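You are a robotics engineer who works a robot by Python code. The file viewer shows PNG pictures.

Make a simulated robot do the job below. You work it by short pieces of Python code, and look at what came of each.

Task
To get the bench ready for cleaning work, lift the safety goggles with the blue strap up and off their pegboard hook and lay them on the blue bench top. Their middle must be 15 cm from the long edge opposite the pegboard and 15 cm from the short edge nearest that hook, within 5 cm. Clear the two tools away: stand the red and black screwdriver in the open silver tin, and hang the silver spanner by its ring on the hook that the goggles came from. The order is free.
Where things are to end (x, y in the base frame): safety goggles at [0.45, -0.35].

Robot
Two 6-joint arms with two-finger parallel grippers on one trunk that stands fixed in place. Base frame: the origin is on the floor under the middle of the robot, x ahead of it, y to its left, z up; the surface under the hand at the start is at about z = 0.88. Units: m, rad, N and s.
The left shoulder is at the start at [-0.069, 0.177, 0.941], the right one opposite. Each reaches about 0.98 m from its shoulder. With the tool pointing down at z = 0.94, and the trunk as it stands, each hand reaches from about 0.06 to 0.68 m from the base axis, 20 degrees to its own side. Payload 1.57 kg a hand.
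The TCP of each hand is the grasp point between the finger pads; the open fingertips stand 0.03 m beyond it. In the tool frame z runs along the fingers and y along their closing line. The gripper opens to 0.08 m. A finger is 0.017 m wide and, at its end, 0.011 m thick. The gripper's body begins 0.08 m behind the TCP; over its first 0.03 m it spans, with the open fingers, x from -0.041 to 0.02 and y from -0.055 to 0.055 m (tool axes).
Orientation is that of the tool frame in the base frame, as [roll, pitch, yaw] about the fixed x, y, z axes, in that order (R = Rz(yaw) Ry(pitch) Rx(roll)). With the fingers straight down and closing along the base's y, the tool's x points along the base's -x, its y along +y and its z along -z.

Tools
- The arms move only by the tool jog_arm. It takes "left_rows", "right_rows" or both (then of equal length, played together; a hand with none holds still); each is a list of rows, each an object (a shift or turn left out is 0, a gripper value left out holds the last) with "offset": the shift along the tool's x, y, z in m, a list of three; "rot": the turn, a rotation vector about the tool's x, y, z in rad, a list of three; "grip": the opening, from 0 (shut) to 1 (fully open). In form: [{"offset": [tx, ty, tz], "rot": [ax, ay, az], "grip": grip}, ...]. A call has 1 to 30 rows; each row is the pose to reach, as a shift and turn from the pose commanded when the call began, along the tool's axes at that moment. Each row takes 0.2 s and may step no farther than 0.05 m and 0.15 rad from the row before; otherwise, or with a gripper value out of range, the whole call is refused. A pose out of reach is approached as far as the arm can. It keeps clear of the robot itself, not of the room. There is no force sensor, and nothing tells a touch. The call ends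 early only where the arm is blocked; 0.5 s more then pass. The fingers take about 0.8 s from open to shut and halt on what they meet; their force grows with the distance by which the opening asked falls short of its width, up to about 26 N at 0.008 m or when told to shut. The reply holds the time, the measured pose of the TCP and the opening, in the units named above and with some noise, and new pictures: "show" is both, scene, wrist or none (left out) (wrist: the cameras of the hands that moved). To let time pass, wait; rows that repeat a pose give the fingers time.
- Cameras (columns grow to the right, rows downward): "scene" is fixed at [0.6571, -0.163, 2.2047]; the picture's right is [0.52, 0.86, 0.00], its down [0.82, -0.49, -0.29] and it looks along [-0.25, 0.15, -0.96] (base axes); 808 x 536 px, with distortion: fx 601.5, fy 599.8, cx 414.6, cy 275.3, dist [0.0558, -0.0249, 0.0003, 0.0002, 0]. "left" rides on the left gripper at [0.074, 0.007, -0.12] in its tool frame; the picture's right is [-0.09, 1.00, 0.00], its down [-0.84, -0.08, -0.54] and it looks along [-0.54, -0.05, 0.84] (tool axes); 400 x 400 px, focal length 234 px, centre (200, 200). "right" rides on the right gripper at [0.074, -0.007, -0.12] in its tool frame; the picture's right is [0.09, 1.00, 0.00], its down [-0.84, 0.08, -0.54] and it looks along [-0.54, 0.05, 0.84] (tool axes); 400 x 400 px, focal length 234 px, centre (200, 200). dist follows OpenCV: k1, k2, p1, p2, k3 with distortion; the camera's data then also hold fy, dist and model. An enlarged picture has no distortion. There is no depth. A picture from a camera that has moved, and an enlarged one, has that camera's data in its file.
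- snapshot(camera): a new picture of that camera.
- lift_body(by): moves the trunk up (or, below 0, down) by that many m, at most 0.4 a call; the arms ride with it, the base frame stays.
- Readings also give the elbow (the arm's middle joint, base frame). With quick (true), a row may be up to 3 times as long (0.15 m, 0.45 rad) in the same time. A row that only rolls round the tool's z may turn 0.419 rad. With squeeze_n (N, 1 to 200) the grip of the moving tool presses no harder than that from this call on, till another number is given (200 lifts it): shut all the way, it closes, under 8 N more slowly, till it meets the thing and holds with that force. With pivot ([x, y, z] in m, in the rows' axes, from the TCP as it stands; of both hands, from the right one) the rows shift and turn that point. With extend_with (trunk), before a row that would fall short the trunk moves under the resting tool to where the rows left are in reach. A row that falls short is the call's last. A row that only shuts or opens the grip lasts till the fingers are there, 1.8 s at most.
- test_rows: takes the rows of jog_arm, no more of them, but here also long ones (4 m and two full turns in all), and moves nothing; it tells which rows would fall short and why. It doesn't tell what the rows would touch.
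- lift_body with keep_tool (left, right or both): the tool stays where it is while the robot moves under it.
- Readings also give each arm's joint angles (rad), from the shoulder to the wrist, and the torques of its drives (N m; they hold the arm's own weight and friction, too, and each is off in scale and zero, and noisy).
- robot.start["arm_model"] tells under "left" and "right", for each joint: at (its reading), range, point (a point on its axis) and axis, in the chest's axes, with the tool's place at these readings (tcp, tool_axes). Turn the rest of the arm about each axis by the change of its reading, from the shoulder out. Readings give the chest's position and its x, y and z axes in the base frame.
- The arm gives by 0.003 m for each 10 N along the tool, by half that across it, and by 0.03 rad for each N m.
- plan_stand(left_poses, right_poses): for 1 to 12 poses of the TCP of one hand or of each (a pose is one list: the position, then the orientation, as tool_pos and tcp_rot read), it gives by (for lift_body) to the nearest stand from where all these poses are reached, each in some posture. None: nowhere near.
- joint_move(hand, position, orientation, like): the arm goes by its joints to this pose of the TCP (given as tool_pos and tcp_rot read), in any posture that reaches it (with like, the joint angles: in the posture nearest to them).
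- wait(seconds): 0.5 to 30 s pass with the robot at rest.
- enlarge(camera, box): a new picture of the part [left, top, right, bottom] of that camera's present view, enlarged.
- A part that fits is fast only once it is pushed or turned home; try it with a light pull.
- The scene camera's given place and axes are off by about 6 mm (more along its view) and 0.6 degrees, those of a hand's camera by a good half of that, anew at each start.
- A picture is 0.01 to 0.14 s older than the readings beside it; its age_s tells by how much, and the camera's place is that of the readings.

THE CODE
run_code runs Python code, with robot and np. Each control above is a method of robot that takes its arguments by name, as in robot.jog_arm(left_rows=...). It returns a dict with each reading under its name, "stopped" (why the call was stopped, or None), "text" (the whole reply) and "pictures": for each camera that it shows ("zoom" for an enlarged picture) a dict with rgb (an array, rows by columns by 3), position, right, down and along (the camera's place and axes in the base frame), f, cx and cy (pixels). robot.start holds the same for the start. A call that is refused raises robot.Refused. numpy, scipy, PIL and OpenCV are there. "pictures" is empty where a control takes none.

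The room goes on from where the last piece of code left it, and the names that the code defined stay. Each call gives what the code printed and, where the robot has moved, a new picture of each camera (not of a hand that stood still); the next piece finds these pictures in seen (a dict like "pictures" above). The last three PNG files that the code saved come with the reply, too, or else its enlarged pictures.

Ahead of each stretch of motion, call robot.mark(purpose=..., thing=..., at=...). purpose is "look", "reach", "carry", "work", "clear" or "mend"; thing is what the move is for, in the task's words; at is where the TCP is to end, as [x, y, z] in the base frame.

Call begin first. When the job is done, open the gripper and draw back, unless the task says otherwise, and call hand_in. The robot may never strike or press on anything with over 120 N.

Request:
begin()

```text
The code runs in /workdir/runs/start0.
time_s: 0.0
left_tool_pos: [0.3674, 0.1768, 1.1806]
left_tcp_rot: [-3.141, 0.001, -3.141]
left_width: 0.0798
left_joint angles: [0.0, -0.021, 0.0, 0.948, 0.0, 1.398, 0.0]
left_joint torques: [-1.34, -12.25, 0.72, -9.78, 0.1, -0.24, -0.2]
left_elbow: [-0.0163, 0.1755, 1.2782]
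right_tool_pos: [0.3797, -0.177, 1.181]
right_tcp_rot: [-3.14, 0.0, -3.141]
right_width: 0.0801
right_joint angles: [0.0, 0.019, 0.0, 0.939, 0.0, 1.398, 0.0]
right_joint torques: [-0.07, -13.13, -0.3, -8.92, -0.02, 0.01, 0.06]
right_elbow: [-0.0038, -0.1759, 1.2803]
trunk travel left (down, up): [-0.225, 0.103]
chest position: [-0.0969, 0.0007, 0.9456]
chest axes: [[0.985, 0.0, -0.1724], [0.0, 1.0, 0.0], [0.1724, 0.0, 0.985]]
at 0 s; pictures: scene, right, left
```

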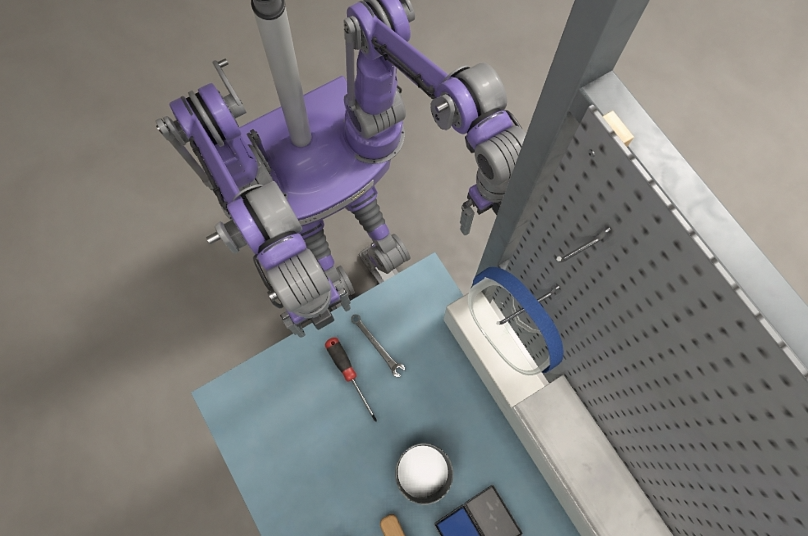

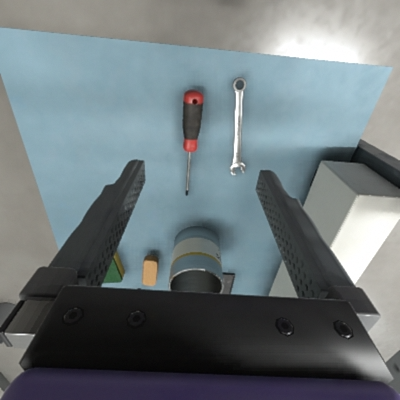

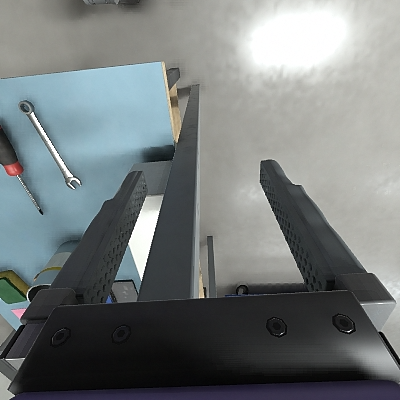

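```python
import json
s=robot.start
print(s.keys())
for k,v in s.items():
    if k not in('pictures',): print(k, v)
for k,p in s['pictures'].items():
    print(k,{a:b for a,b in p.items() if a!='rgb'})
from PIL import Image
r=robot.enlarge(camera='scene',box=[440,200,640,400])
print({a:b for a,b in r['pictures']['zoom'].items() if a!='rgb'})
r2=robot.enlarge(camera='scene',box=[300,290,460,450])
r3=robot.enlarge(camera='scene',box=[360,400,540,536])
```

```text
dict_keys(['stopped', 'text', 'time_s', 'left_tool_pos', 'left_tcp_rot', 'left_width', 'left_joint angles', 'left_joint torques', 'left_elbow', 'right_tool_pos', 'right_tcp_rot', 'right_width', 'right_joint angles', 'right_joint torques', 'right_elbow', 'trunk travel left (down, up)', 'chest position', 'chest axes', 'pictures', 'arm_model'])
stopped None
text time_s: 0.0
left_tool_pos: [0.3674, 0.1768, 1.1806]
left_tcp_rot: [-3.141, 0.001, -3.141]
left_width: 0.0798
left_joint angles: [0.0, -0.021, 0.0, 0.948, 0.0, 1.398, 0.0]
left_joint torques: [-1.34, -12.25, 0.72, -9.78, 0.1, -0.24, -0.2]
left_elbow: [-0.0163, 0.1755, 1.2782]
right_tool_pos: [0.3797, -0.177, 1.181]
right_tcp_rot: [-3.14, 0.0, -3.141]
right_width: 0.0801
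right_joint angles: [0.0, 0.019, 0.0, 0.939, 0.0, 1.398, 0.0]
right_joint torques: [-0.07, -13.13, -0.3, -8.92, -0.02, 0.01, 0.06]
right_elbow: [-0.0038, -0.1759, 1.2803]
trunk travel left (down, up): [-0.225, 0.103]
chest position: [-0.0969, 0.0007, 0.9456]
chest axes: [[0.985, 0.0, -0.1724], [0.0, 1.0, 0.0], [0.1724, 0.0, 0.985]]
time_s 0.0
left_tool_pos [0.3674, 0.1768, 1.1806]
left_tcp_rot [-3.141, 0.001, -3.141]
left_width 0.0798
left_joint angles [0.0, -0.021, 0.0, 0.948, 0.0, 1.398, 0.0]
left_joint torques [-1.34, -12.25, 0.72, -9.78, 0.1, -0.24, -0.2]
left_elbow [-0.0163, 0.1755, 1.2782]
right_tool_pos [0.3797, -0.177, 1.181]
right_tcp_rot [-3.14, 0.0, -3.141]
right_width 0.0801
right_joint angles [0.0, 0.019, 0.0, 0.939, 0.0, 1.398, 0.0]
right_joint torques [-0.07, -13.13, -0.3, -8.92, -0.02, 0.01, 0.06]
right_elbow [-0.0038, -0.1759, 1.2803]
trunk travel left (down, up) [-0.225, 0.103]
chest position [-0.0969, 0.0007, 0.9456]
chest axes [[0.985, 0.0, -0.1724], [0.0, 1.0, 0.0], [0.1724, 0.0, 0.985]]
arm_model {'left': {'at': [0.0, -0.02025, 0.0, 0.94702, 0.0, 1.39766, 0.0], 'range': [[-2.25147, 2.25147], [-0.90757, 1.46608], [0.0, 0.0], [0.48869, 2.9147], [-2.86234, 2.86234], [-2.00713, 2.00713], [-3.00197, 3.00197]], 'point': [[0.03, 0.1766, -0.1619], [0.03, 0.1766, 0.0], [0.0279, 0.1766, 0.1029], [0.023, 0.1766, 0.3431], [0.2802, 0.1766, 0.5282], [0.3802, 0.1766, 0.5282], [0.3914, 0.1766, 0.4641]], 'axis': [[0.0, 0.0, 1.0], [0.0, 0.0, 0.0], [0.0, 0.0, 0.0], [0.0, 0.0, 0.0], [-1.0, 0.0, 0.0], [0.0, 1.0, 0.0001], [-0.1723, -0.0001, 0.985]], 'slides': [False, False, False, False, False, False, False], 'tcp': [0.4181, 0.1766, 0.3115], 'tool_axes': [[-0.985, 0.0, -0.1723], [0.0, 1.0, 0.0001], [0.1723, 0.0001, -0.985]]}, 'right': {'at': [0.0, 0.01885, 0.0, 0.93916,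 0.0, 1.39749, 0.0], 'range': [[-2.25147, 2.25147], [-0.90757, 1.46608], [0.0, 0.0], [0.48869, 2.9147], [-2.86234, 2.86234], [-2.00713, 2.00713], [-3.00197, 3.00197]], 'point': [[0.03, -0.1766, -0.1619], [0.03, -0.1766, 0.0], [0.0319, -0.1766, 0.1029], [0.0364, -0.1766, 0.3431], [0.2921, -0.1766, 0.5302], [0.3921, -0.1766, 0.5302], [0.4033, -0.1766, 0.4662]], 'axis': [[0.0, 0.0, -1.0], [0.0, 0.0, 0.0], [0.0, 0.0, 0.0], [0.0, 0.0, 0.0], [1.0, 0.0, 0.0], [0.0, 1.0, -0.0001], [0.1725, -0.0001, -0.985]], 'slides': [False, False, False, False, False, False, False], 'tcp': [0.4301, -0.1766, 0.3135], 'tool_axes': [[-0.985, 0.0001, -0.1725], [0.0001, 1.0, -0.0001], [0.1725, -0.0001, -0.985]]}}
scene {'position': array([ 0.6571, -0.163 ,  2.2047]), 'right': array([0.5159, 0.8567, 0.    ]), 'down': array([ 0.8202, -0.4939, -0.2885]), 'along': array([-0.2472,  0.1488, -0.9575]), 'f': 601.5, 'cx': 414.6, 'cy': 275.3, 'fy': 599.8, 'dist': array([ 0.0558, -0.0249,  0.0003,  0.0002,  0.    ]), 'model': 'radial', 'age_s': 0.045}
right {'position': array([ 0.3057, -0.183 ,  1.3022]), 'right': array([-0.0919,  0.9958, -0.0012]), 'down': array([0.836 , 0.0779, 0.5431]), 'along': array([ 0.5409,  0.049 , -0.8397]), 'f': 233.6, 'cx': 200.0, 'cy': 200.0, 'age_s': 0.034}
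left {'position': array([0.2942, 0.1836, 1.3013]), 'right': array([ 9.350e-02,  9.956e-01, -2.000e-04]), 'down': array([ 0.8366, -0.0785,  0.5421]), 'along': array([ 0.5397, -0.0509, -0.8403]), 'f': 233.6, 'cx': 200.0, 'cy': 200.0, 'age_s': 0.056}
{'position': array([ 0.6571, -0.163 ,  2.2047]), 'right': array([0.5159, 0.8567, 0.    ]), 'down': array([ 0.8202, -0.4939, -0.2885]), 'along': array([-0.2472,  0.1488, -0.9575]), 'f': 1618.9, 'cx': 68.8, 'cy': 202.9, 'age_s': 0.045}
at 0 s; pictures: 002_zoom.png, 003_zoom.png, 004_zoom.png
```

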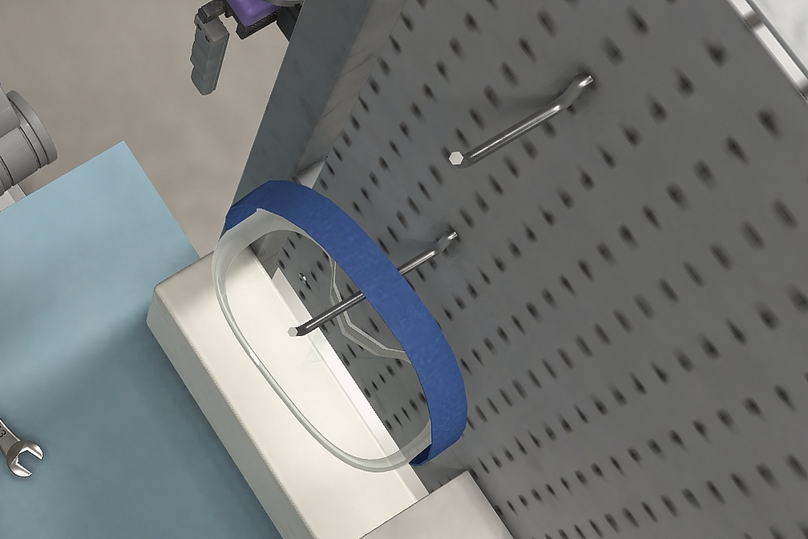

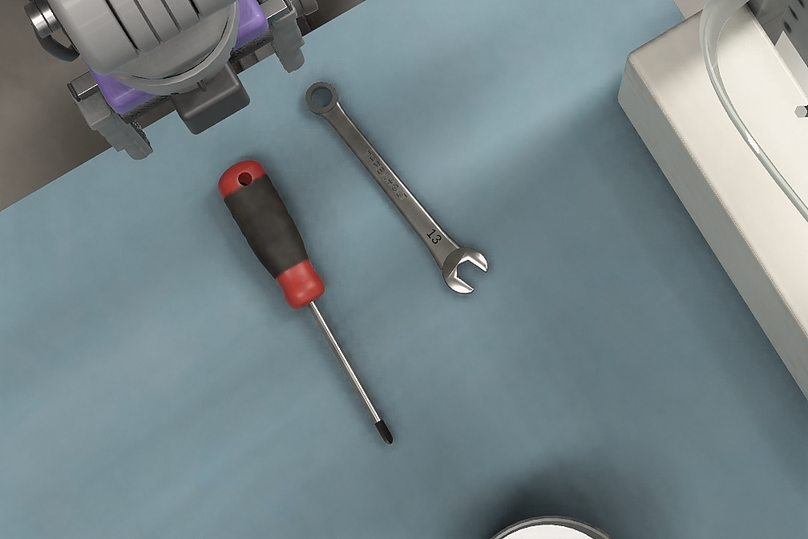

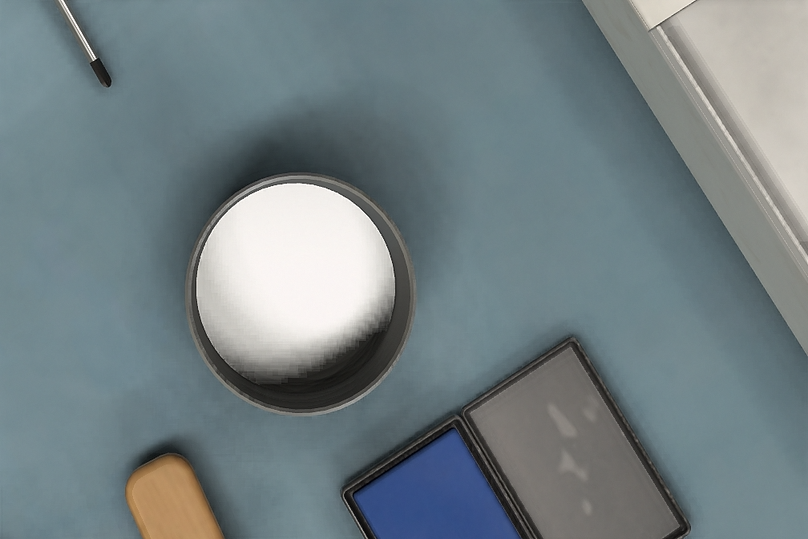

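```python
import cv2
from scipy.spatial.transform import Rotation as Rot
np.set_printoptions(precision=4,suppress=True)
def ray(p,u,v):
    if 'dist' in p and p.get('dist') is not None:
        K=np.array([[p['f'],0,p['cx']],[0,p.get('fy',p['f']),p['cy']],[0,0,1]])
        x,y=cv2.undistortPoints(np.array([[[u,v]]],float),K,np.array(p['dist'],float))[0,0]
    else:
        x=(u-p['cx'])/p['f'];y=(v-p['cy'])/p['f']
    d=np.array(p['along'])+x*np.array(p['right'])+y*np.array(p['down'])
    return np.array(p['position']),d/np.linalg.norm(d)
def onz(p,u,v,z):
    o,d=ray(p,u,v);return o+d*(z-o[2])/d[2]
def onax(p,u,v,ax,c):
    o,d=ray(p,u,v);return o+d*(c-o[ax])/d[ax]
def proj(p,X):
    d=np.array(X)-np.array(p['position'])
    c=np.array([d@p['right'],d@p['down'],d@p['along']])
    if 'dist' in p and p.get('dist') is not None:
        K=np.array([[p['f'],0,p['cx']],[0,p.get('fy',p['f']),p['cy']],[0,0,1]])
        return cv2.projectPoints(c[None],np.zeros(3),np.zeros(3),K,np.array(p['dist'],float))[0].ravel()
    return np.array([p['cx']+p['f']*c[0]/c[2],p['cy']+p['f']*c[1]/c[2]])
def tri(*obs):
    A=np.zeros((3,3));b=np.zeros(3);rs=[]
    for p,u,v in obs:
        o,d=ray(p,u,v);M=np.eye(3)-np.outer(d,d);A+=M;b+=M@o;rs.append((o,M))
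    X=np.linalg.solve(A,b)
    return X,[round(float(np.linalg.norm(M@(X-o))),4) for o,M in rs]
S0=s['pictures']['scene'];R0=s['pictures']['right'];L0=s['pictures']['left']
Zg=r['pictures']['zoom'];Zt=r2['pictures']['zoom'];Ztin=r3['pictures']['zoom']
ZR=robot.enlarge(camera='right',box=[150,60,290,200])['pictures']['zoom']
ZR2=robot.enlarge(camera='right',box=[130,200,270,320])['pictures']['zoom']
ZL=robot.enlarge(camera='left',box=[0,80,140,220])['pictures']['zoom']
print(ZR['rgb'].shape,ZL['rgb'].shape)
for n,uv in dict(c1=(192,394),c2=(436,253)).items(): print(n,onz(S0,*uv,0.88))
print(onz(R0,0,28,.88),onz(R0,392,67,.88))
print(tri((S0,436,253),(R0,392,67),(L0,163,62)))
```

```text
(400, 400, 3) (400, 400, 3)
c1 [ 0.2971 -0.5057  0.88  ]
c2 [0.2942 0.1135 0.88  ]
[ 0.3071 -0.4765  0.88  ] [0.3018 0.1192 0.88  ]
(array([0.3005, 0.1191, 0.8797]), [0.0084, 0.0013, 0.0073])
at 0 s; pictures: 005_zoom.png, 006_zoom.png, 007_zoom.png
```

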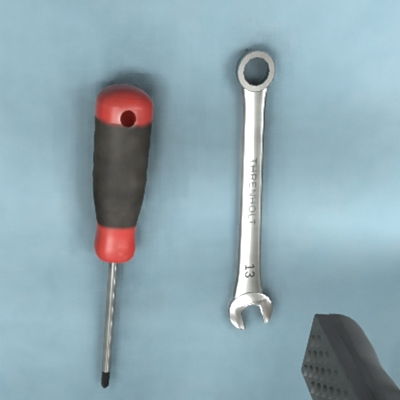

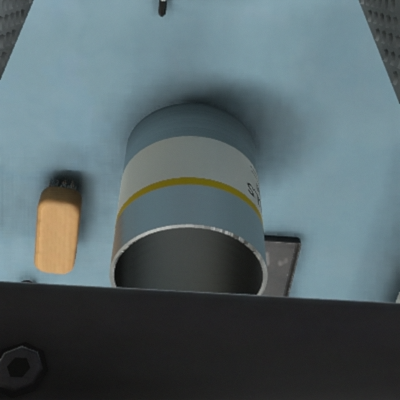

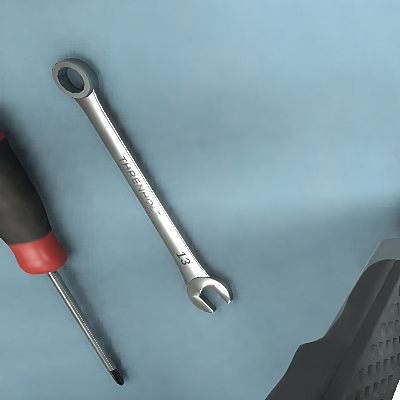

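```python
print('ring',tri((Zt,321,98),(ZR,256,71),(ZL,71,78)), tri((ZR,256,71),(ZL,71,78)))
print('jawroot',tri((Zt,463,266),(ZR,250,305),(ZL,206,289)),tri((ZR,250,305),(ZL,206,289)))
print('sd tip',tri((Zt,390,442),(ZR,105,387),(ZL,122,384)),tri((ZR,105,387),(ZL,122,384)))
print('sd neck',tri((Zt,312,303),(ZR,114,263),(ZL,53,272)))
print('hole',tri((Zt,245,179),(ZR,128,118)))
for n,(a,b,c) in dict(ring=((321,98),(256,71),(71,78)),jaw=((463,266),(250,305),(206,289)),tip=((390,442),(105,387),(122,384))).items():
    print(n,onz(Zt,*a,.886),onz(ZR,*b,.886),onz(ZL,*c,.886))
for z in (0.88,0.98,1.0,1.02):
    print(z,'tin rim',onz(Ztin,301,294,z),onz(Ztin,186,294,z),onz(Ztin,416,294,z),'floor',onz(Ztin,296,283,z),onz(Ztin,197,283,z),onz(Ztin,395,283,z), 'R near rim',onz(ZR2,190,225,z),onz(ZR2,111,272,z),onz(ZR2,268,272,z))
print(onz(ZR2,192,102,.88))
for y in (0.0,0.02,0.04,0.06,0.08,0.1,0.12,0.14):
    print(y,'tip',onax(Zg,292,331,1,y),'base',onax(Zg,452,236,1,y),'tip2',onax(Zg,456,158,1,y),'base2',onax(Zg,588,79,1,y))
A=robot.enlarge(camera='scene',box=[460,255,570,385])
B=robot.enlarge(camera='scene',box=[430,0,808,400])
C=robot.enlarge(camera='left',box=[100,30,300,330])
```

```text
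ring (array([ 0.3445, -0.1188,  0.8916]), [0.0088, 0.0039, 0.0053]) (array([ 0.348 , -0.116 ,  0.8886]), [0.0, 0.0])
jawroot (array([ 0.4865, -0.0953,  0.8911]), [0.0073, 0.0018, 0.0059]) (array([ 0.4912, -0.0932,  0.886 ]), [0.0007, 0.0007])
sd tip (array([ 0.5584, -0.1894,  0.8933]), [0.0086, 0.0027, 0.0062]) (array([ 0.5638, -0.1874,  0.8888]), [0.0004, 0.0004])
sd neck (array([ 0.4605, -0.189 ,  0.899 ]), [0.0098, 0.0037, 0.0068])
hole (array([ 0.37  , -0.1888,  0.9406]), [0.0037, 0.0037])
ring [ 0.3362 -0.1244  0.886 ] [ 0.3483 -0.1156  0.886 ] [ 0.3484 -0.1179  0.886 ]
jaw [ 0.4806 -0.1002  0.886 ] [ 0.4905 -0.0933  0.886 ] [ 0.492  -0.0934  0.886 ]
tip [ 0.5524 -0.1963  0.886 ] [ 0.5651 -0.1874  0.886 ] [ 0.5661 -0.1901  0.886 ]
0.88 tin rim [ 0.6958 -0.1631  0.88  ] [ 0.6648 -0.2146  0.88  ] [ 0.7267 -0.1117  0.88  ] floor [ 0.6898 -0.1625  0.88  ] [ 0.6631 -0.2069  0.88  ] [ 0.7165 -0.1182  0.88  ] R near rim [ 0.7952 -0.1476  0.88  ] [ 0.8704 -0.2194  0.88  ] [ 0.8559 -0.0653  0.88  ]
0.98 tin rim [ 0.6929 -0.1631  0.98  ] [ 0.6642 -0.2107  0.98  ] [ 0.7215 -0.1156  0.98  ] floor [ 0.6873 -0.1626  0.98  ] [ 0.6626 -0.2036  0.98  ] [ 0.712  -0.1216  0.98  ] R near rim [ 0.6793 -0.156   0.98  ] [ 0.7366 -0.2108  0.98  ] [ 0.7256 -0.0932  0.98  ]
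1.0 tin rim [ 0.6923 -0.1631  1.    ] [ 0.6641 -0.2099  1.    ] [ 0.7204 -0.1163  1.    ] floor [ 0.6868 -0.1626  1.    ] [ 0.6625 -0.2029  1.    ] [ 0.7111 -0.1223  1.    ] R near rim [ 0.6561 -0.1577  1.    ] [ 0.7099 -0.2091  1.    ] [ 0.6995 -0.0988  1.    ]
1.02 tin rim [ 0.6917 -0.1631  1.02  ] [ 0.664  -0.2091  1.02  ] [ 0.7194 -0.1171  1.02  ] floor [ 0.6863 -0.1626  1.02  ] [ 0.6624 -0.2022  1.02  ] [ 0.7102 -0.1229  1.02  ] R near rim [ 0.6329 -0.1593  1.02  ] [ 0.6831 -0.2074  1.02  ] [ 0.6735 -0.1044  1.02  ]
[ 0.6489 -0.1583  0.88  ]
0.0 tip [0.5776 0.     1.5033] base [0.6054 0.     1.7448] tip2 [0.5921 0.     1.7834] base2 [0.606  0.     1.8742]
0.02 tip [0.5678 0.02   1.4173] base [0.5991 0.02   1.6884] tip2 [0.5841 0.02   1.7318] base2 [0.5998 0.02   1.8337]
0.04 tip [0.558  0.04   1.3312] base [0.5927 0.04   1.632 ] tip2 [0.5761 0.04   1.6801] base2 [0.5935 0.04   1.7931]
0.06 tip [0.5483 0.06   1.2452] base [0.5864 0.06   1.5756] tip2 [0.5681 0.06   1.6284] base2 [0.5872 0.06   1.7526]
0.08 tip [0.5385 0.08   1.1591] base [0.58   0.08   1.5191] tip2 [0.5602 0.08   1.5767] base2 [0.581 0.08  1.712]
0.1 tip [0.5288 0.1    1.0731] base [0.5737 0.1    1.4627] tip2 [0.5522 0.1    1.525 ] base2 [0.5747 0.1    1.6715]
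0.12 tip [0.519 0.12  0.987] base [0.5673 0.12   1.4063] tip2 [0.5442 0.12   1.4733] base2 [0.5685 0.12   1.6309]
0.14 tip [0.5093 0.14   0.9009] base [0.561  0.14   1.3499] tip2 [0.5362 0.14   1.4216] base2 [0.5622 0.14   1.5904]
at 0 s; pictures: 008_zoom.png, 009_zoom.png, 010_zoom.png
```

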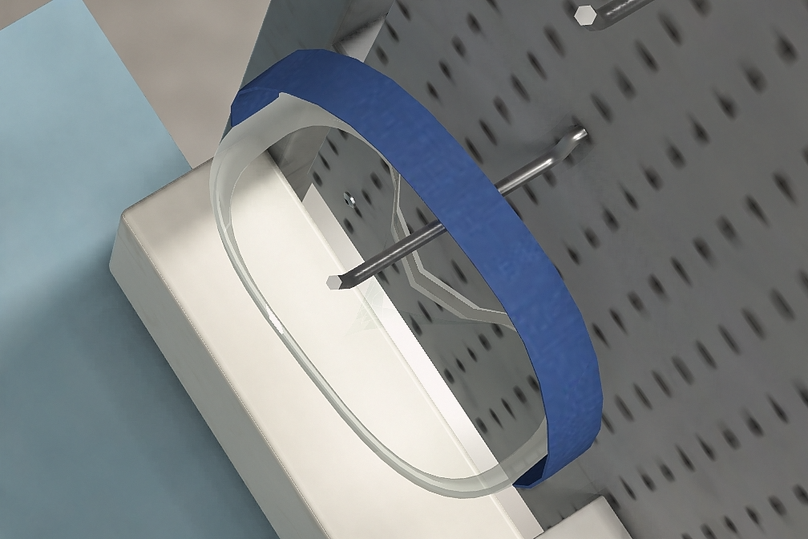

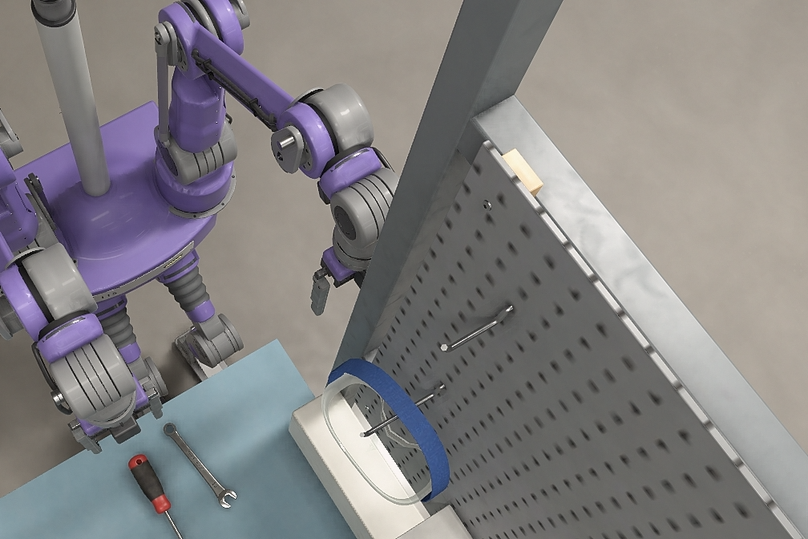

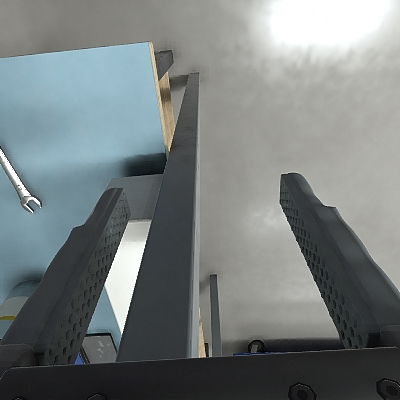

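```python
def pose_of(rd,h='right'):
    return np.array(rd[h+'_tool_pos'],float),Rot.from_euler('xyz',rd[h+'_tcp_rot']).as_matrix()
P0,Q0=pose_of(s)
def overlay(p,pts,name,scale=1,rad=3):
    im=np.ascontiguousarray(p['rgb']).copy()
    if scale!=1: im=cv2.resize(im,None,fx=scale,fy=scale,interpolation=cv2.INTER_CUBIC)
    for X in pts:
        u=(proj(p,X)+0.5)*scale-0.5
        cv2.circle(im,(int(round(u[0])),int(round(u[1]))),rad,(255,0,0),1)
    Image.fromarray(im).save(name)
tips=lambda P,Q,w:[P+Q@np.array([x,sg*(w/2+t),0.03]) for sg in(-1,1) for x in(-0.0085,0.0085) for t in (0,0.011)]
ZF=robot.enlarge(camera='right',box=[110,110,290,290])['pictures']['zoom']
overlay(ZF,tips(P0,Q0,0.08),'a.png',2.5)
ZS=robot.enlarge(camera='scene',box=[265,270,385,350])['pictures']['zoom']
overlay(ZS,tips(P0,Q0,0.08),'b.png',1)
overlay(ZR,[], 'c.png',2.5)
for n,uv in dict(end=(125,85),blackTopL=(95,122),blackTopR=(152,126),wL=(93,170),wR=(149,170),neckL=(97,226),neckR=(137,228),neck=(114,262),tip=(105,387)).items():
    print(n,onz(ZR,*uv,0.896))
print(Q0.T@(R0['position']-P0),Q0.T@R0['right'],Q0.T@R0['down'],Q0.T@R0['along'])
```

```text
end [ 0.3609 -0.1884  0.896 ]
blackTopL [ 0.3817 -0.2039  0.896 ]
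blackTopR [ 0.3808 -0.1713  0.896 ]
wL [ 0.4084 -0.2037  0.896 ]
wR [ 0.4054 -0.1706  0.896 ]
neckL [ 0.442  -0.1995  0.896 ]
neckR [ 0.441  -0.1747  0.896 ]
neck [ 0.4645 -0.1874  0.896 ]
tip [ 0.5588 -0.1873  0.896 ]
[ 0.074  -0.0061 -0.1212] [ 0.0913  0.9959 -0.0004] [-0.836   0.0765 -0.5432] [-0.5409  0.05    0.8396]
at 0 s; pictures: a.png, b.png, c.png
```

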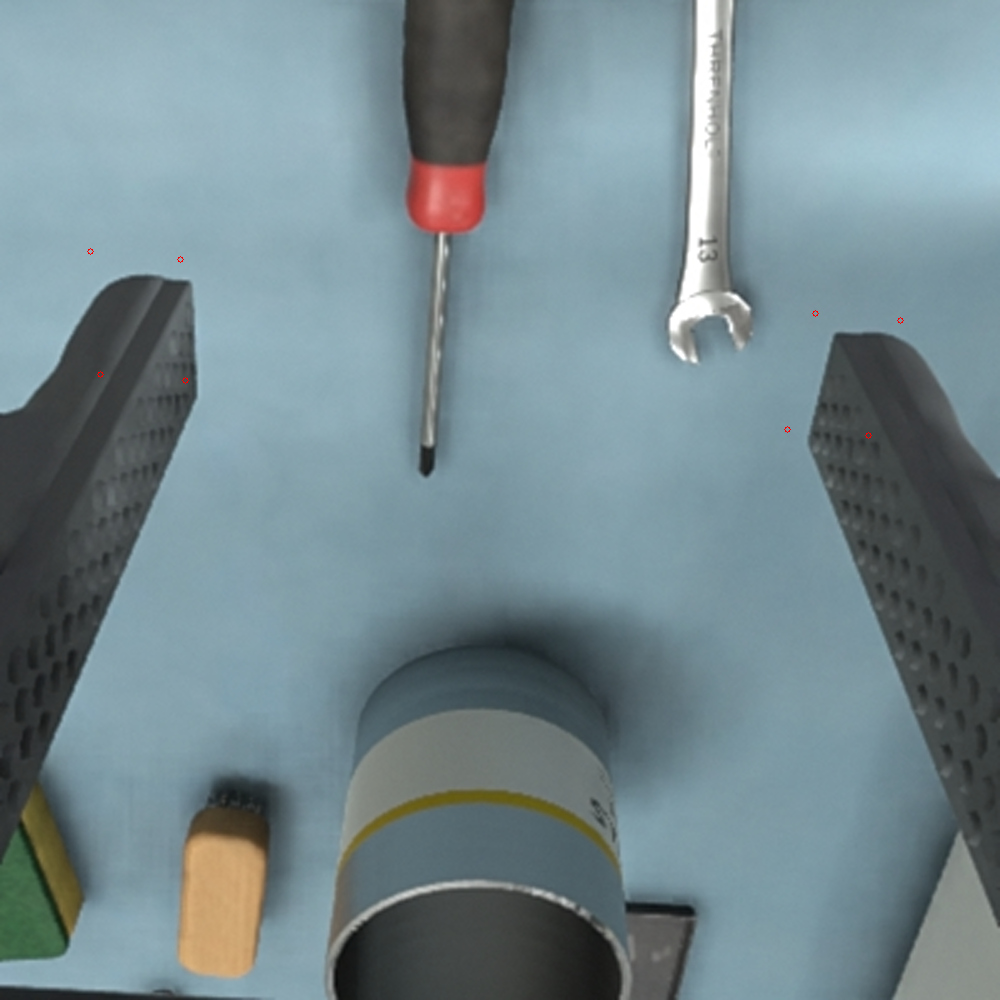

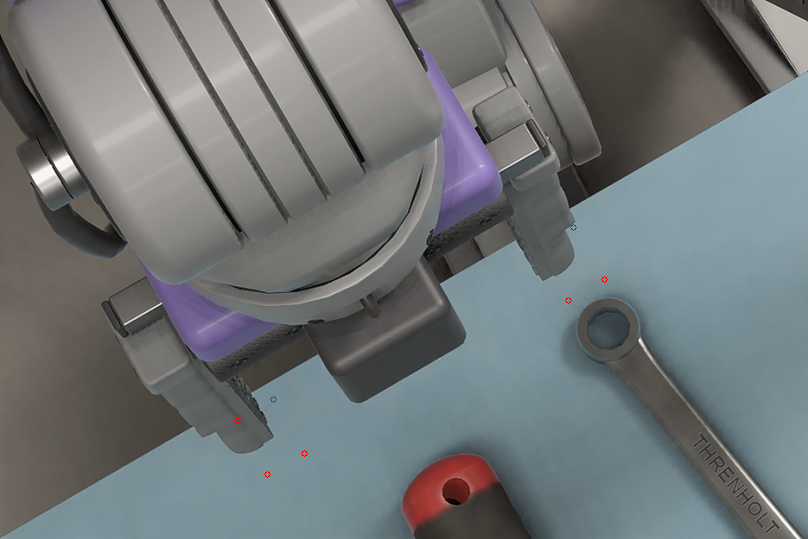

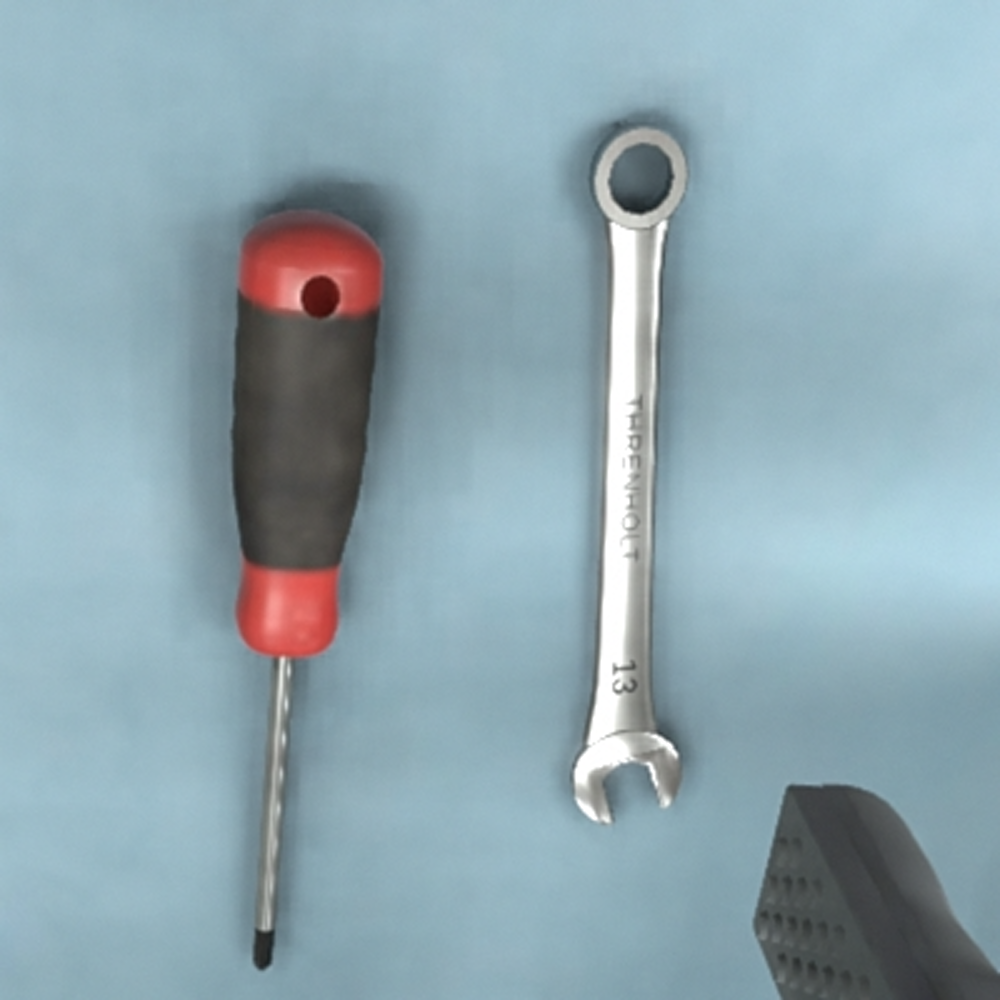

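```python
from scipy.optimize import least_squares
from scipy.interpolate import CubicSpline, PchipInterpolator
from scipy.spatial.transform import RotationSpline, Slerp
D=np.pi/180
def Rx(a):return Rot.from_rotvec([a,0,0]).as_matrix()
def Ry(a):return Rot.from_rotvec([0,a,0]).as_matrix()
def Rz(a):return Rot.from_rotvec([0,0,a]).as_matrix()
def rv(M):return Rot.from_matrix(M).as_rotvec()
DOWN=np.array([[-1.,0,0],[0,1,0],[0,0,-1]])
def side(az,th):
    "tool z at azimuth az, th from straight down, tool x on the upper side"
    z=np.array([np.sin(th)*np.cos(az),np.sin(th)*np.sin(az),-np.cos(th)]);x=np.array([np.cos(th)*np.cos(az),np.cos(th)*np.sin(az),np.sin(th)])
    return np.c_[x,np.cross(z,x),z]
last=s
def fk(q,rd=None):
    rd=rd or last
    C=np.array(rd['chest position']);Rc=np.array(rd['chest axes']).T
    q1,q2,q4,q5,q6,q7=q
    R1=Rc@Rz(-q1);sh=C+Rc@np.array([0.03,-0.1766,0])
    el=sh+R1@(0.3432*np.array([np.sin(q2),0,np.cos(q2)]))
    w5=el+R1@(0.3169*np.array([np.sin(q4),0,np.cos(q4)]))
    w6=w5+R1@np.array([0.1,0,0])
    R6=R1@Rx(q5)@Ry(q6)
    Q=R6@Rx(-q7)@np.array([[0,0,1.],[0,1,0],[-1,0,0]])
    return w6+R6@np.array([0.22,0,0]),Q,dict(el=el,w5=w5,w6=w6)
def qof(rd):
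    j=rd['right_joint angles'];return np.array([j[0],j[1],j[3],j[4],j[5],j[6]])
def ik(P,Q,q0):
    f=lambda q:np.r_[fk(q)[0]-P,0.2*rv(fk(q)[1].T@Q)]
    r=least_squares(f,q0);return r.x,np.linalg.norm(r.fun)
print(fk(qof(s))[:2],P0)
cmd=dict(P=P0.copy(),Q=DOWN.copy(),g=1.0)
def mkpath(wps,vmax=0.04,wmax=0.13,start=None,nmin=3,ramp=3):
    "wps: list of (P,Q,grip); smooth curve from the commanded pose through them, eased at both ends"
    st=start or (cmd['P'],cmd['Q'],cmd['g'])
    W=[st]+list(wps)
    Ps=np.array([w[0] for w in W],float);Rs=Rot.from_matrix(np.array([w[1] for w in W]));G=np.array([w[2] for w in W],float)
    d=[max(np.linalg.norm(Ps[i+1]-Ps[i])/vmax,(Rs[i].inv()*Rs[i+1]).magnitude()/wmax,1e-3) for i in range(len(W)-1)]
    t=np.r_[0,np.cumsum(d)]
    fp=PchipInterpolator(t,Ps);fg=PchipInterpolator(t,G)
    Rref=Rs[len(W)//2];fr=PchipInterpolator(t,(Rref.inv()*Rs).as_rotvec())
    tt=np.linspace(0,t[-1],600);PP=fp(tt);RR=Rref*Rot.from_rotvec(fr(tt))
    ds=np.maximum(np.linalg.norm(np.diff(PP,axis=0),axis=1)/vmax,(RR[:-1].inv()*RR[1:]).magnitude()/wmax)+1e-9
    sc=np.r_[0,np.cumsum(ds)];L=sc[-1]
    n=nmin
    while True:
        k=np.arange(n)+0.5;v=np.minimum(1,np.minimum(k+0.3,n-k+0.3)/ramp)
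        if v.sum()>=L:break
        n+=1
    ss=np.cumsum(v)/v.sum()*L;ti=np.interp(ss,sc,tt)
    return [(fp(x),(Rref*Rot.from_rotvec(fr(x))).as_matrix(),float(np.clip(fg(x),0,1))) for x in ti]
def rows_of(path,base=None):
    P,Q=base or (cmd['P'],cmd['Q'])
    return [dict(offset=(Q.T@(p-P)).tolist(),rot=rv(Q.T@q).tolist(),grip=round(g,4)) for p,q,g in path]
log=[]
def run(path,show='none',**kw):
    global last
    for i in range(0,len(path),30):
        part=path[i:i+30]
        rd=robot.jog_arm(right_rows=rows_of(part),show=show,**kw) if show!='none' else robot.jog_arm(right_rows=rows_of(part),**kw)
        cmd.update(P=np.array(part[-1][0]),Q=part[-1][1],g=part[-1][2]);last=rd;log.append(rd)
        P,Q=pose_of(rd)
        print('t',rd['time_s'],'n',len(part),'stopped',rd['stopped'],'P',P,'err',P-cmd['P'],'rerr',rv(Q@cmd['Q'].T),'w',rd['right_width'])
        print(' q',rd['right_joint angles'],'tau',rd['right_joint torques'],'chest',rd.get('chest position'))
        if rd['stopped']: print(rd['text']);break
    return rd
def joints(path,q0=None,every=3):
    q=qof(last) if q0 is None else q0
    for i,(p,Q,g) in enumerate(path):
        q,e=ik(p,Q,q)
        if i%every==0 or i==len(path)-1: print(i,p,'q',q.round(2),'e',round(e,4),'w6',fk(q)[2]['w6'].round(3))
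    return q
def test(wps):
    print(robot.test_rows(right_rows=rows_of(wps))['text'])
for az in (45,60):
    Q=side(az*D,65*D);u=np.array([np.cos(az*D),np.sin(az*D),0])
    p1=np.array([0.703,-0.156,1.045])+0.04*u
    wps=[(np.array([0.392,-0.1875,0.914]),DOWN,1),(p1+[0,0,0.15]-0.04*u,side(az*D,80*D),1),(p1,Q,1)]
    test(wps);joints(mkpath(wps),every=6)
test([(np.array([0.56,0.0,1.28]),side(90*D,90*D),1),(np.array([0.56,0.09,1.28]),side(90*D,90*D),1)])
```

```text
(array([ 0.3808, -0.1759,  1.1803]), array([[-1.    ,  0.    , -0.0005],
       [ 0.    ,  1.    ,  0.    ],
       [ 0.0005,  0.    , -1.    ]])) [ 0.3797 -0.177   1.181 ]
every row is in reach
0 [ 0.3797 -0.1775  1.1704] q [0.   0.   0.98 0.   1.4  0.  ] e 0.0 w6 [ 0.38  -0.177  1.39 ]
6 [ 0.3863 -0.1862  0.9511] q [ 0.03 -0.02  1.69  0.    1.4   0.03] e 0.0 w6 [ 0.386 -0.186  1.171]
12 [ 0.4666 -0.1839  0.9856] q [ 0.2   0.27  1.56  0.44  1.56 -0.25] e 0.0 w6 [ 0.48  -0.275  1.185]
18 [ 0.5481 -0.178   1.0711] q [ 0.32  0.44  1.41  0.95  1.58 -0.74] e 0.0 w6 [ 0.518 -0.349  1.206]
24 [ 0.638  -0.1686  1.1565] q [ 0.31  0.45  1.36  1.37  1.28 -1.27] e 0.0 w6 [ 0.523 -0.346  1.219]
30 [ 0.7272 -0.1334  1.0787] q [ 0.17  0.61  1.42  1.26  0.94 -1.63] e 0.0 w6 [ 0.583 -0.278  1.16 ]
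32 [ 0.7313 -0.1277  1.045 ] q [ 0.15  0.64  1.47  1.18  0.93 -1.69] e 0.0 w6 [ 0.59  -0.269  1.138]
every row is in reach
0 [ 0.3797 -0.1775  1.1706] q [0.   0.   0.98 0.   1.4  0.  ] e 0.0 w6 [ 0.38  -0.177  1.391]
6 [ 0.3859 -0.186   0.9552] q [ 0.02 -0.03  1.68  0.    1.4   0.03] e 0.0 w6 [ 0.386 -0.186  1.175]
12 [ 0.4723 -0.1838  0.9881] q [ 0.18  0.32  1.52  0.41  1.61 -0.24] e 0.0 w6 [ 0.499 -0.271  1.188]
18 [ 0.5625 -0.1775  1.0788] q [ 0.3   0.61  1.27  0.93  1.7  -0.75] e 0.0 w6 [ 0.56  -0.352  1.212]
24 [ 0.6604 -0.1665  1.1695] q [ 0.31  0.74  1.12  1.38  1.45 -1.3 ] e 0.0 w6 [ 0.578 -0.363  1.225]
30 [ 0.7223 -0.1235  1.0551] q [ 0.19  1.28  0.79  1.22  1.2  -1.55] e 0.0 w6 [ 0.622 -0.298  1.144]
31 [ 0.723  -0.1214  1.045 ] q [ 0.18  1.3   0.8   1.2   1.19 -1.55] e 0.0 w6 [ 0.623 -0.294  1.138]
right hand would fall short: row 1, 2 (row 1: the arm can't take that pose from this posture; short by 0.201 m and 1.553 rad; another posture of the arm reaches the last pose; with extend_with the robot looks for a place from which the rows are in reach)
at 0 s; pictures: scene
```

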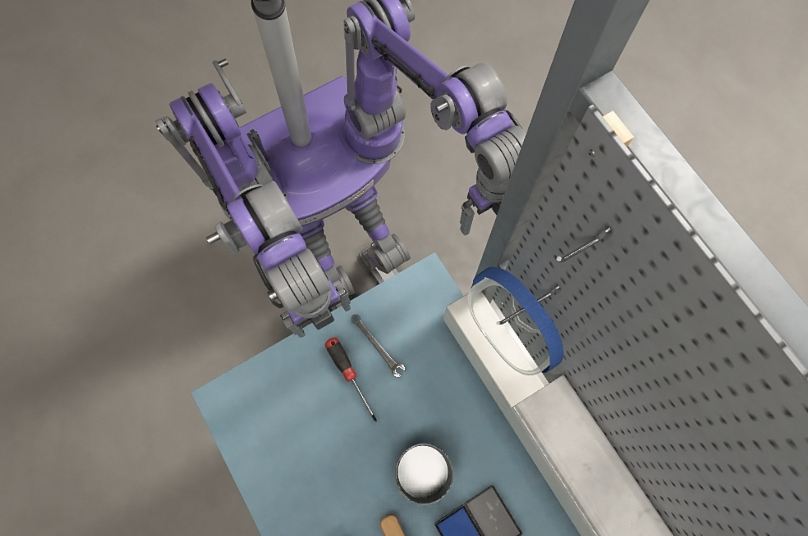

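```python
def ik(P,Q,q0):
    f=lambda q:np.r_[fk(q)[0]-P,0.2*rv(fk(q)[1].T@Q)]
    r=least_squares(f,q0);q=r.x
    if q[1]>q[2]:
        q=q.copy();a,b=q[1],q[2];q[1],q[2]=b,a;r=least_squares(f,q);q=r.x
    return q,np.linalg.norm(r.fun)
mid=(np.array([0.48,-0.12,1.12]),side(90*D,90*D),1)
for th in (90,75,60):
  for z in (1.25,1.30,1.36):
    wps=[mid,(np.array([0.56,0.0,z]),side(90*D,th*D),1),(np.array([0.56,0.09,z]),side(90*D,th*D),1)]
    print(th,z);test(wps)
    q=np.array([0,.5,1.2,1.5,1.5,-1.5])
    for w in wps[1:]:print('  ',ik(w[0],w[1],q))
print(robot.plan_stand(right_poses=[[0.56,0.0,1.36,*Rot.from_matrix(side(90*D,70*D)).as_euler('xyz')]]))
```

```text
90 1.25
every row is in reach
   (array([ 0.078 ,  0.5226,  1.197 ,  1.5708,  1.6487, -1.3975]), np.float64(9.765958498152505e-09))
   (array([-0.0811,  0.5232,  1.1967,  1.5708,  1.4897, -1.3975]), np.float64(1.0835501005576246e-08))
90 1.3
every row is in reach
   (array([ 0.0792,  0.6173,  0.9571,  1.5708,  1.65  , -1.3975]), np.float64(9.443999784566312e-09))
   (array([-0.0824,  0.6183,  0.9563,  1.5708,  1.4884, -1.3975]), np.float64(1.0790054980417202e-08))
90 1.36
right hand would fall short: row 2, 3 (row 2: the arm is stretched; short by 0.036 m and 0.0 rad; the last pose is in reach with the trunk moved by 0.1 m; with extend_with the robot looks for a place from which the rows are in reach)
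   (array([ 0.0812,  0.7091,  0.7092,  1.6219,  1.6082, -1.4006]), np.float64(0.018163001395792727))
   (array([-0.0863,  0.7094,  0.7094,  1.6224,  1.4408, -1.392 ]), np.float64(0.018265659528515697))
75 1.25
every row is in reach
   (array([ 0.0659,  0.6433,  0.9096,  1.313 ,  1.5899, -1.3865]), np.float64(1.9893364921646407e-13))
   (array([-0.096 ,  0.6557,  0.8993,  1.3105,  1.4334, -1.428 ]), np.float64(3.8106579228288894e-12))
75 1.3
right hand would fall short: row 2, 3 (row 2: the arm is stretched; short by 0.029 m and 0.035 rad; the last pose is in reach with the trunk moved by 0.1 m; with extend_with the robot looks for a place from which the rows are in reach)
   (array([ 0.0713,  0.7114,  0.7114,  1.3591,  1.5542, -1.3853]), np.float64(0.0167564757396082))
   (array([-0.0957,  0.7131,  0.7131,  1.3581,  1.3906, -1.4204]), np.float64(0.01724209361673955))
75 1.36
right hand would fall short: row 2, 3 (row 2: the arm is stretched; short by 0.074 m and 0.07 rad; the last pose is in reach with the trunk moved by 0.1 m; with extend_with the robot looks for a place from which the rows are in reach)
   (array([ 0.0775,  0.6469,  0.6469,  1.44  ,  1.503 , -1.3812]), np.float64(0.043434668559855255))
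   (array([-0.0968,  0.6488,  0.6488,  1.4395,  1.3317, -1.404 ]), np.float64(0.04379034177626775))
60 1.25
right hand would fall short: row 2, 3 (row 2: the arm is stretched; short by 0.026 m and 0.07 rad; the last pose is in reach with the trunk moved by 0.1 m; with extend_with the robot looks for a place from which the rows are in reach)
   (array([ 0.0343,  0.7049,  0.7049,  1.101 ,  1.4681, -1.3997]), np.float64(0.01793004632228772))
   (array([-0.132 ,  0.7105,  0.7105,  1.0952,  1.3164, -1.4753]), np.float64(0.01988559042581007))
60 1.3
right hand would fall short: row 2, 3 (row 2: the arm is stretched; short by 0.059 m and 0.157 rad; the last pose is in reach with the trunk moved by 0.1 m; with extend_with the robot looks for a place from which the rows are in reach)
   (array([ 0.0438,  0.6488,  0.6488,  1.1665,  1.4241, -1.3878]), np.float64(0.04052741649439721))
   (array([-0.1286,  0.6549,  0.6549,  1.1603,  1.2655, -1.4562]), np.float64(0.04210357795839272))
60 1.36
right hand would fall short: row 2, 3 (row 2: the arm can't take that pose from this posture; short by 0.101 m and 0.209 rad; the last pose is in reach with the trunk moved by 0.1 m; with extend_with the robot looks for a place from which the rows are in reach)
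   (array([ 0.0546,  0.5889,  0.5889,  1.2584,  1.376 , -1.3696]), np.float64(0.06916130634614889))
   (array([-0.1257,  0.5953,  0.5953,  1.2528,  1.2085, -1.4259]), np.float64(0.07037363767034022))
{'stopped': None, 'text': 'by: 0.1', 'by': 0.1, 'pictures': {}}
at 0 s; pictures: scene
```

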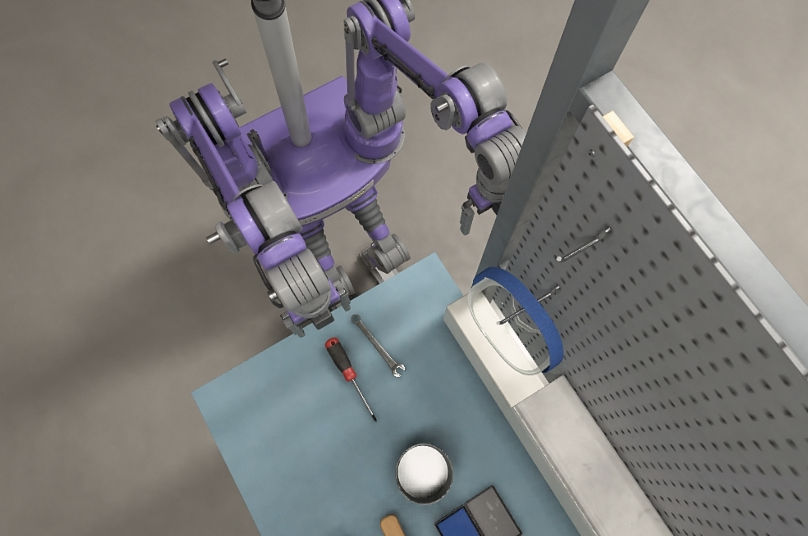

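```python
robot.mark(purpose='reach',thing='red and black screwdriver',at=[0.392,-0.1875,0.914])
rd=run(mkpath([(np.array([0.392,-0.1875,0.99]),DOWN,0.8)]))
R1=robot.snapshot(camera='right')['pictures']['right']
ZR3=robot.enlarge(camera='right',box=[120,60,360,300])['pictures']['zoom']
overlay(R1,[[0.361,-0.1884,0.896],[0.4645,-0.1874,0.896],[0.348,-0.116,0.8886],[0.4912,-0.0932,0.886],[0.392,-0.1875,0.896]],'a.png',2.5)
```

```text
t 2.4 n 8 stopped None P [ 0.3915 -0.1864  0.9907] err [-0.0005  0.0011  0.0007] rerr [-0.0016 -0.      0.0006] w 0.0682
 q [0.026, -0.03, 0.0, 1.567, 0.005, 1.396, -0.026] tau [-0.23, -13.31, -0.27, -9.65, -0.02, 0.02, 0.11] chest [-0.0969, 0.0007, 0.9456]
at 2 s; pictures: scene, right, a.png
```

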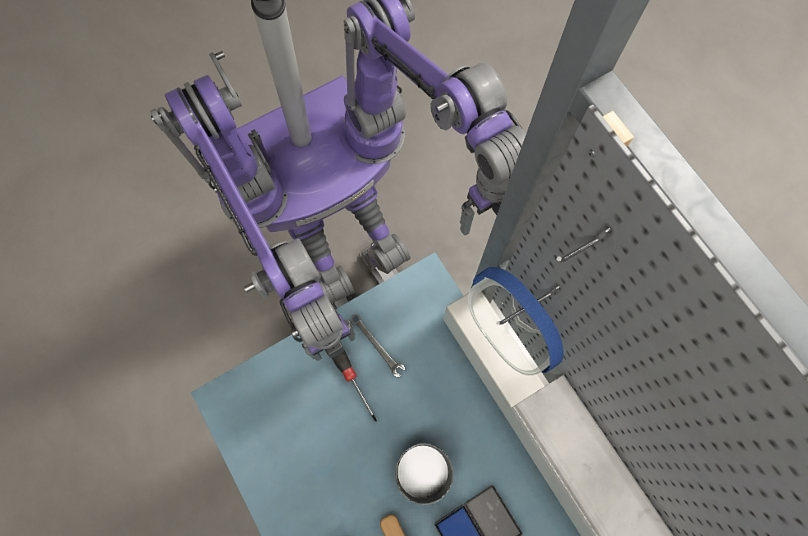

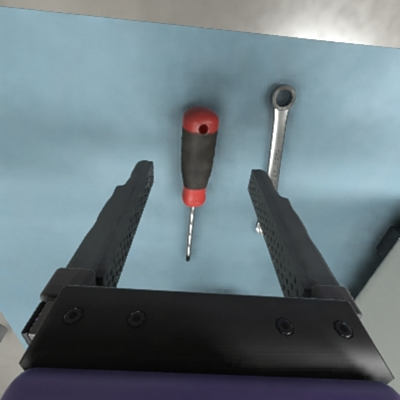

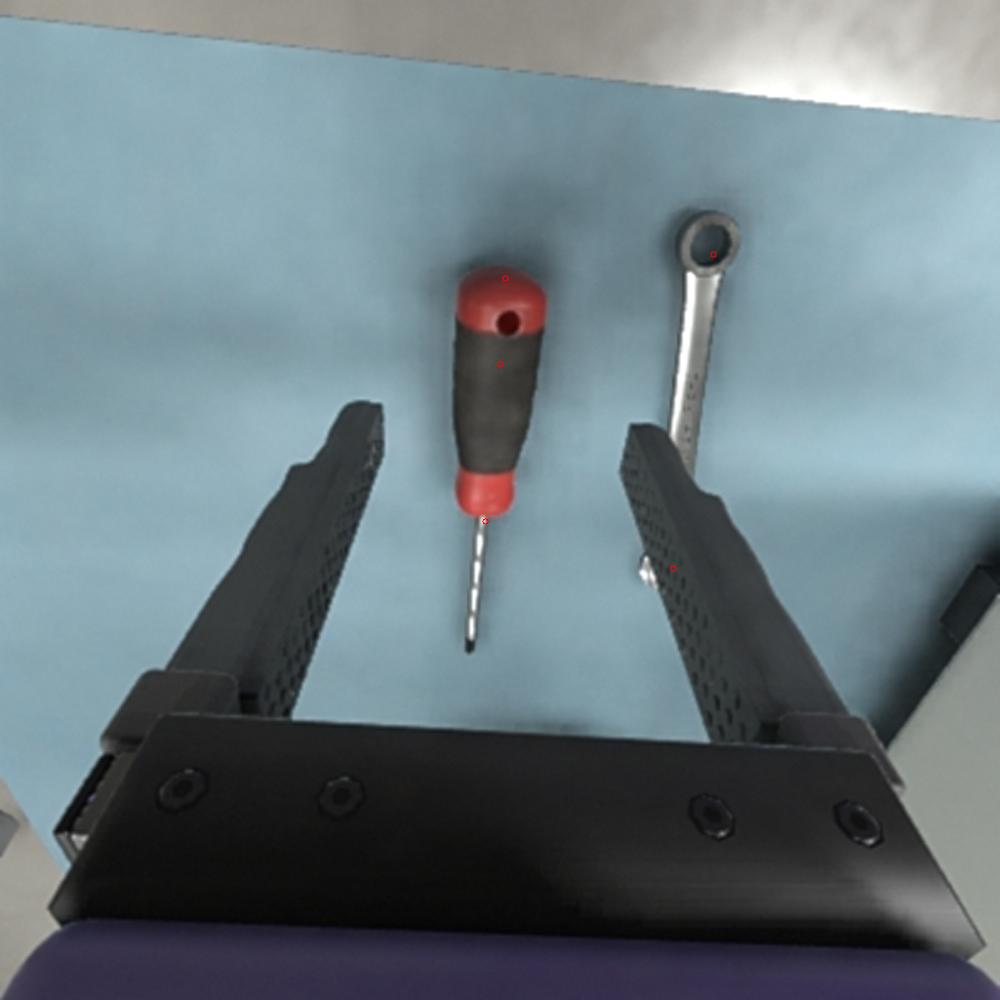

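```python
ps=[robot.snapshot(camera='right') for i in range(6)]
for x in ps: print(x['pictures']['right']['position'],x['pictures']['right']['along'],x['pictures']['right']['right'])
print(ps[0].keys())
Z1=robot.enlarge(camera='right',box=[245,65,325,145])['pictures']['zoom']
Z2=robot.enlarge(camera='right',box=[140,150,280,290])['pictures']['zoom']
Z3=robot.enlarge(camera='right',box=[160,90,240,170])['pictures']['zoom']
for i,z in enumerate((Z1,Z2,Z3)): overlay(z,[],'abc'[i]+'.png',2)
```

```text
[ 0.3161 -0.194   1.1091] [ 0.5404  0.0492 -0.8399] [-0.0909  0.9958 -0.0002]
[ 0.3161 -0.194   1.1091] [ 0.5404  0.0492 -0.8399] [-0.0909  0.9958 -0.0002]
[ 0.3161 -0.194   1.1091] [ 0.5404  0.0492 -0.8399] [-0.0909  0.9958 -0.0002]
[ 0.3161 -0.194   1.1091] [ 0.5404  0.0492 -0.8399] [-0.0909  0.9958 -0.0002]
[ 0.3161 -0.194   1.1091] [ 0.5404  0.0492 -0.8399] [-0.0909  0.9958 -0.0002]
[ 0.3161 -0.194   1.1091] [ 0.5404  0.0492 -0.8399] [-0.0909  0.9958 -0.0002]
dict_keys(['stopped', 'text', 'taken', 'pictures'])
at 2 s; pictures: a.png, b.png, c.png
```

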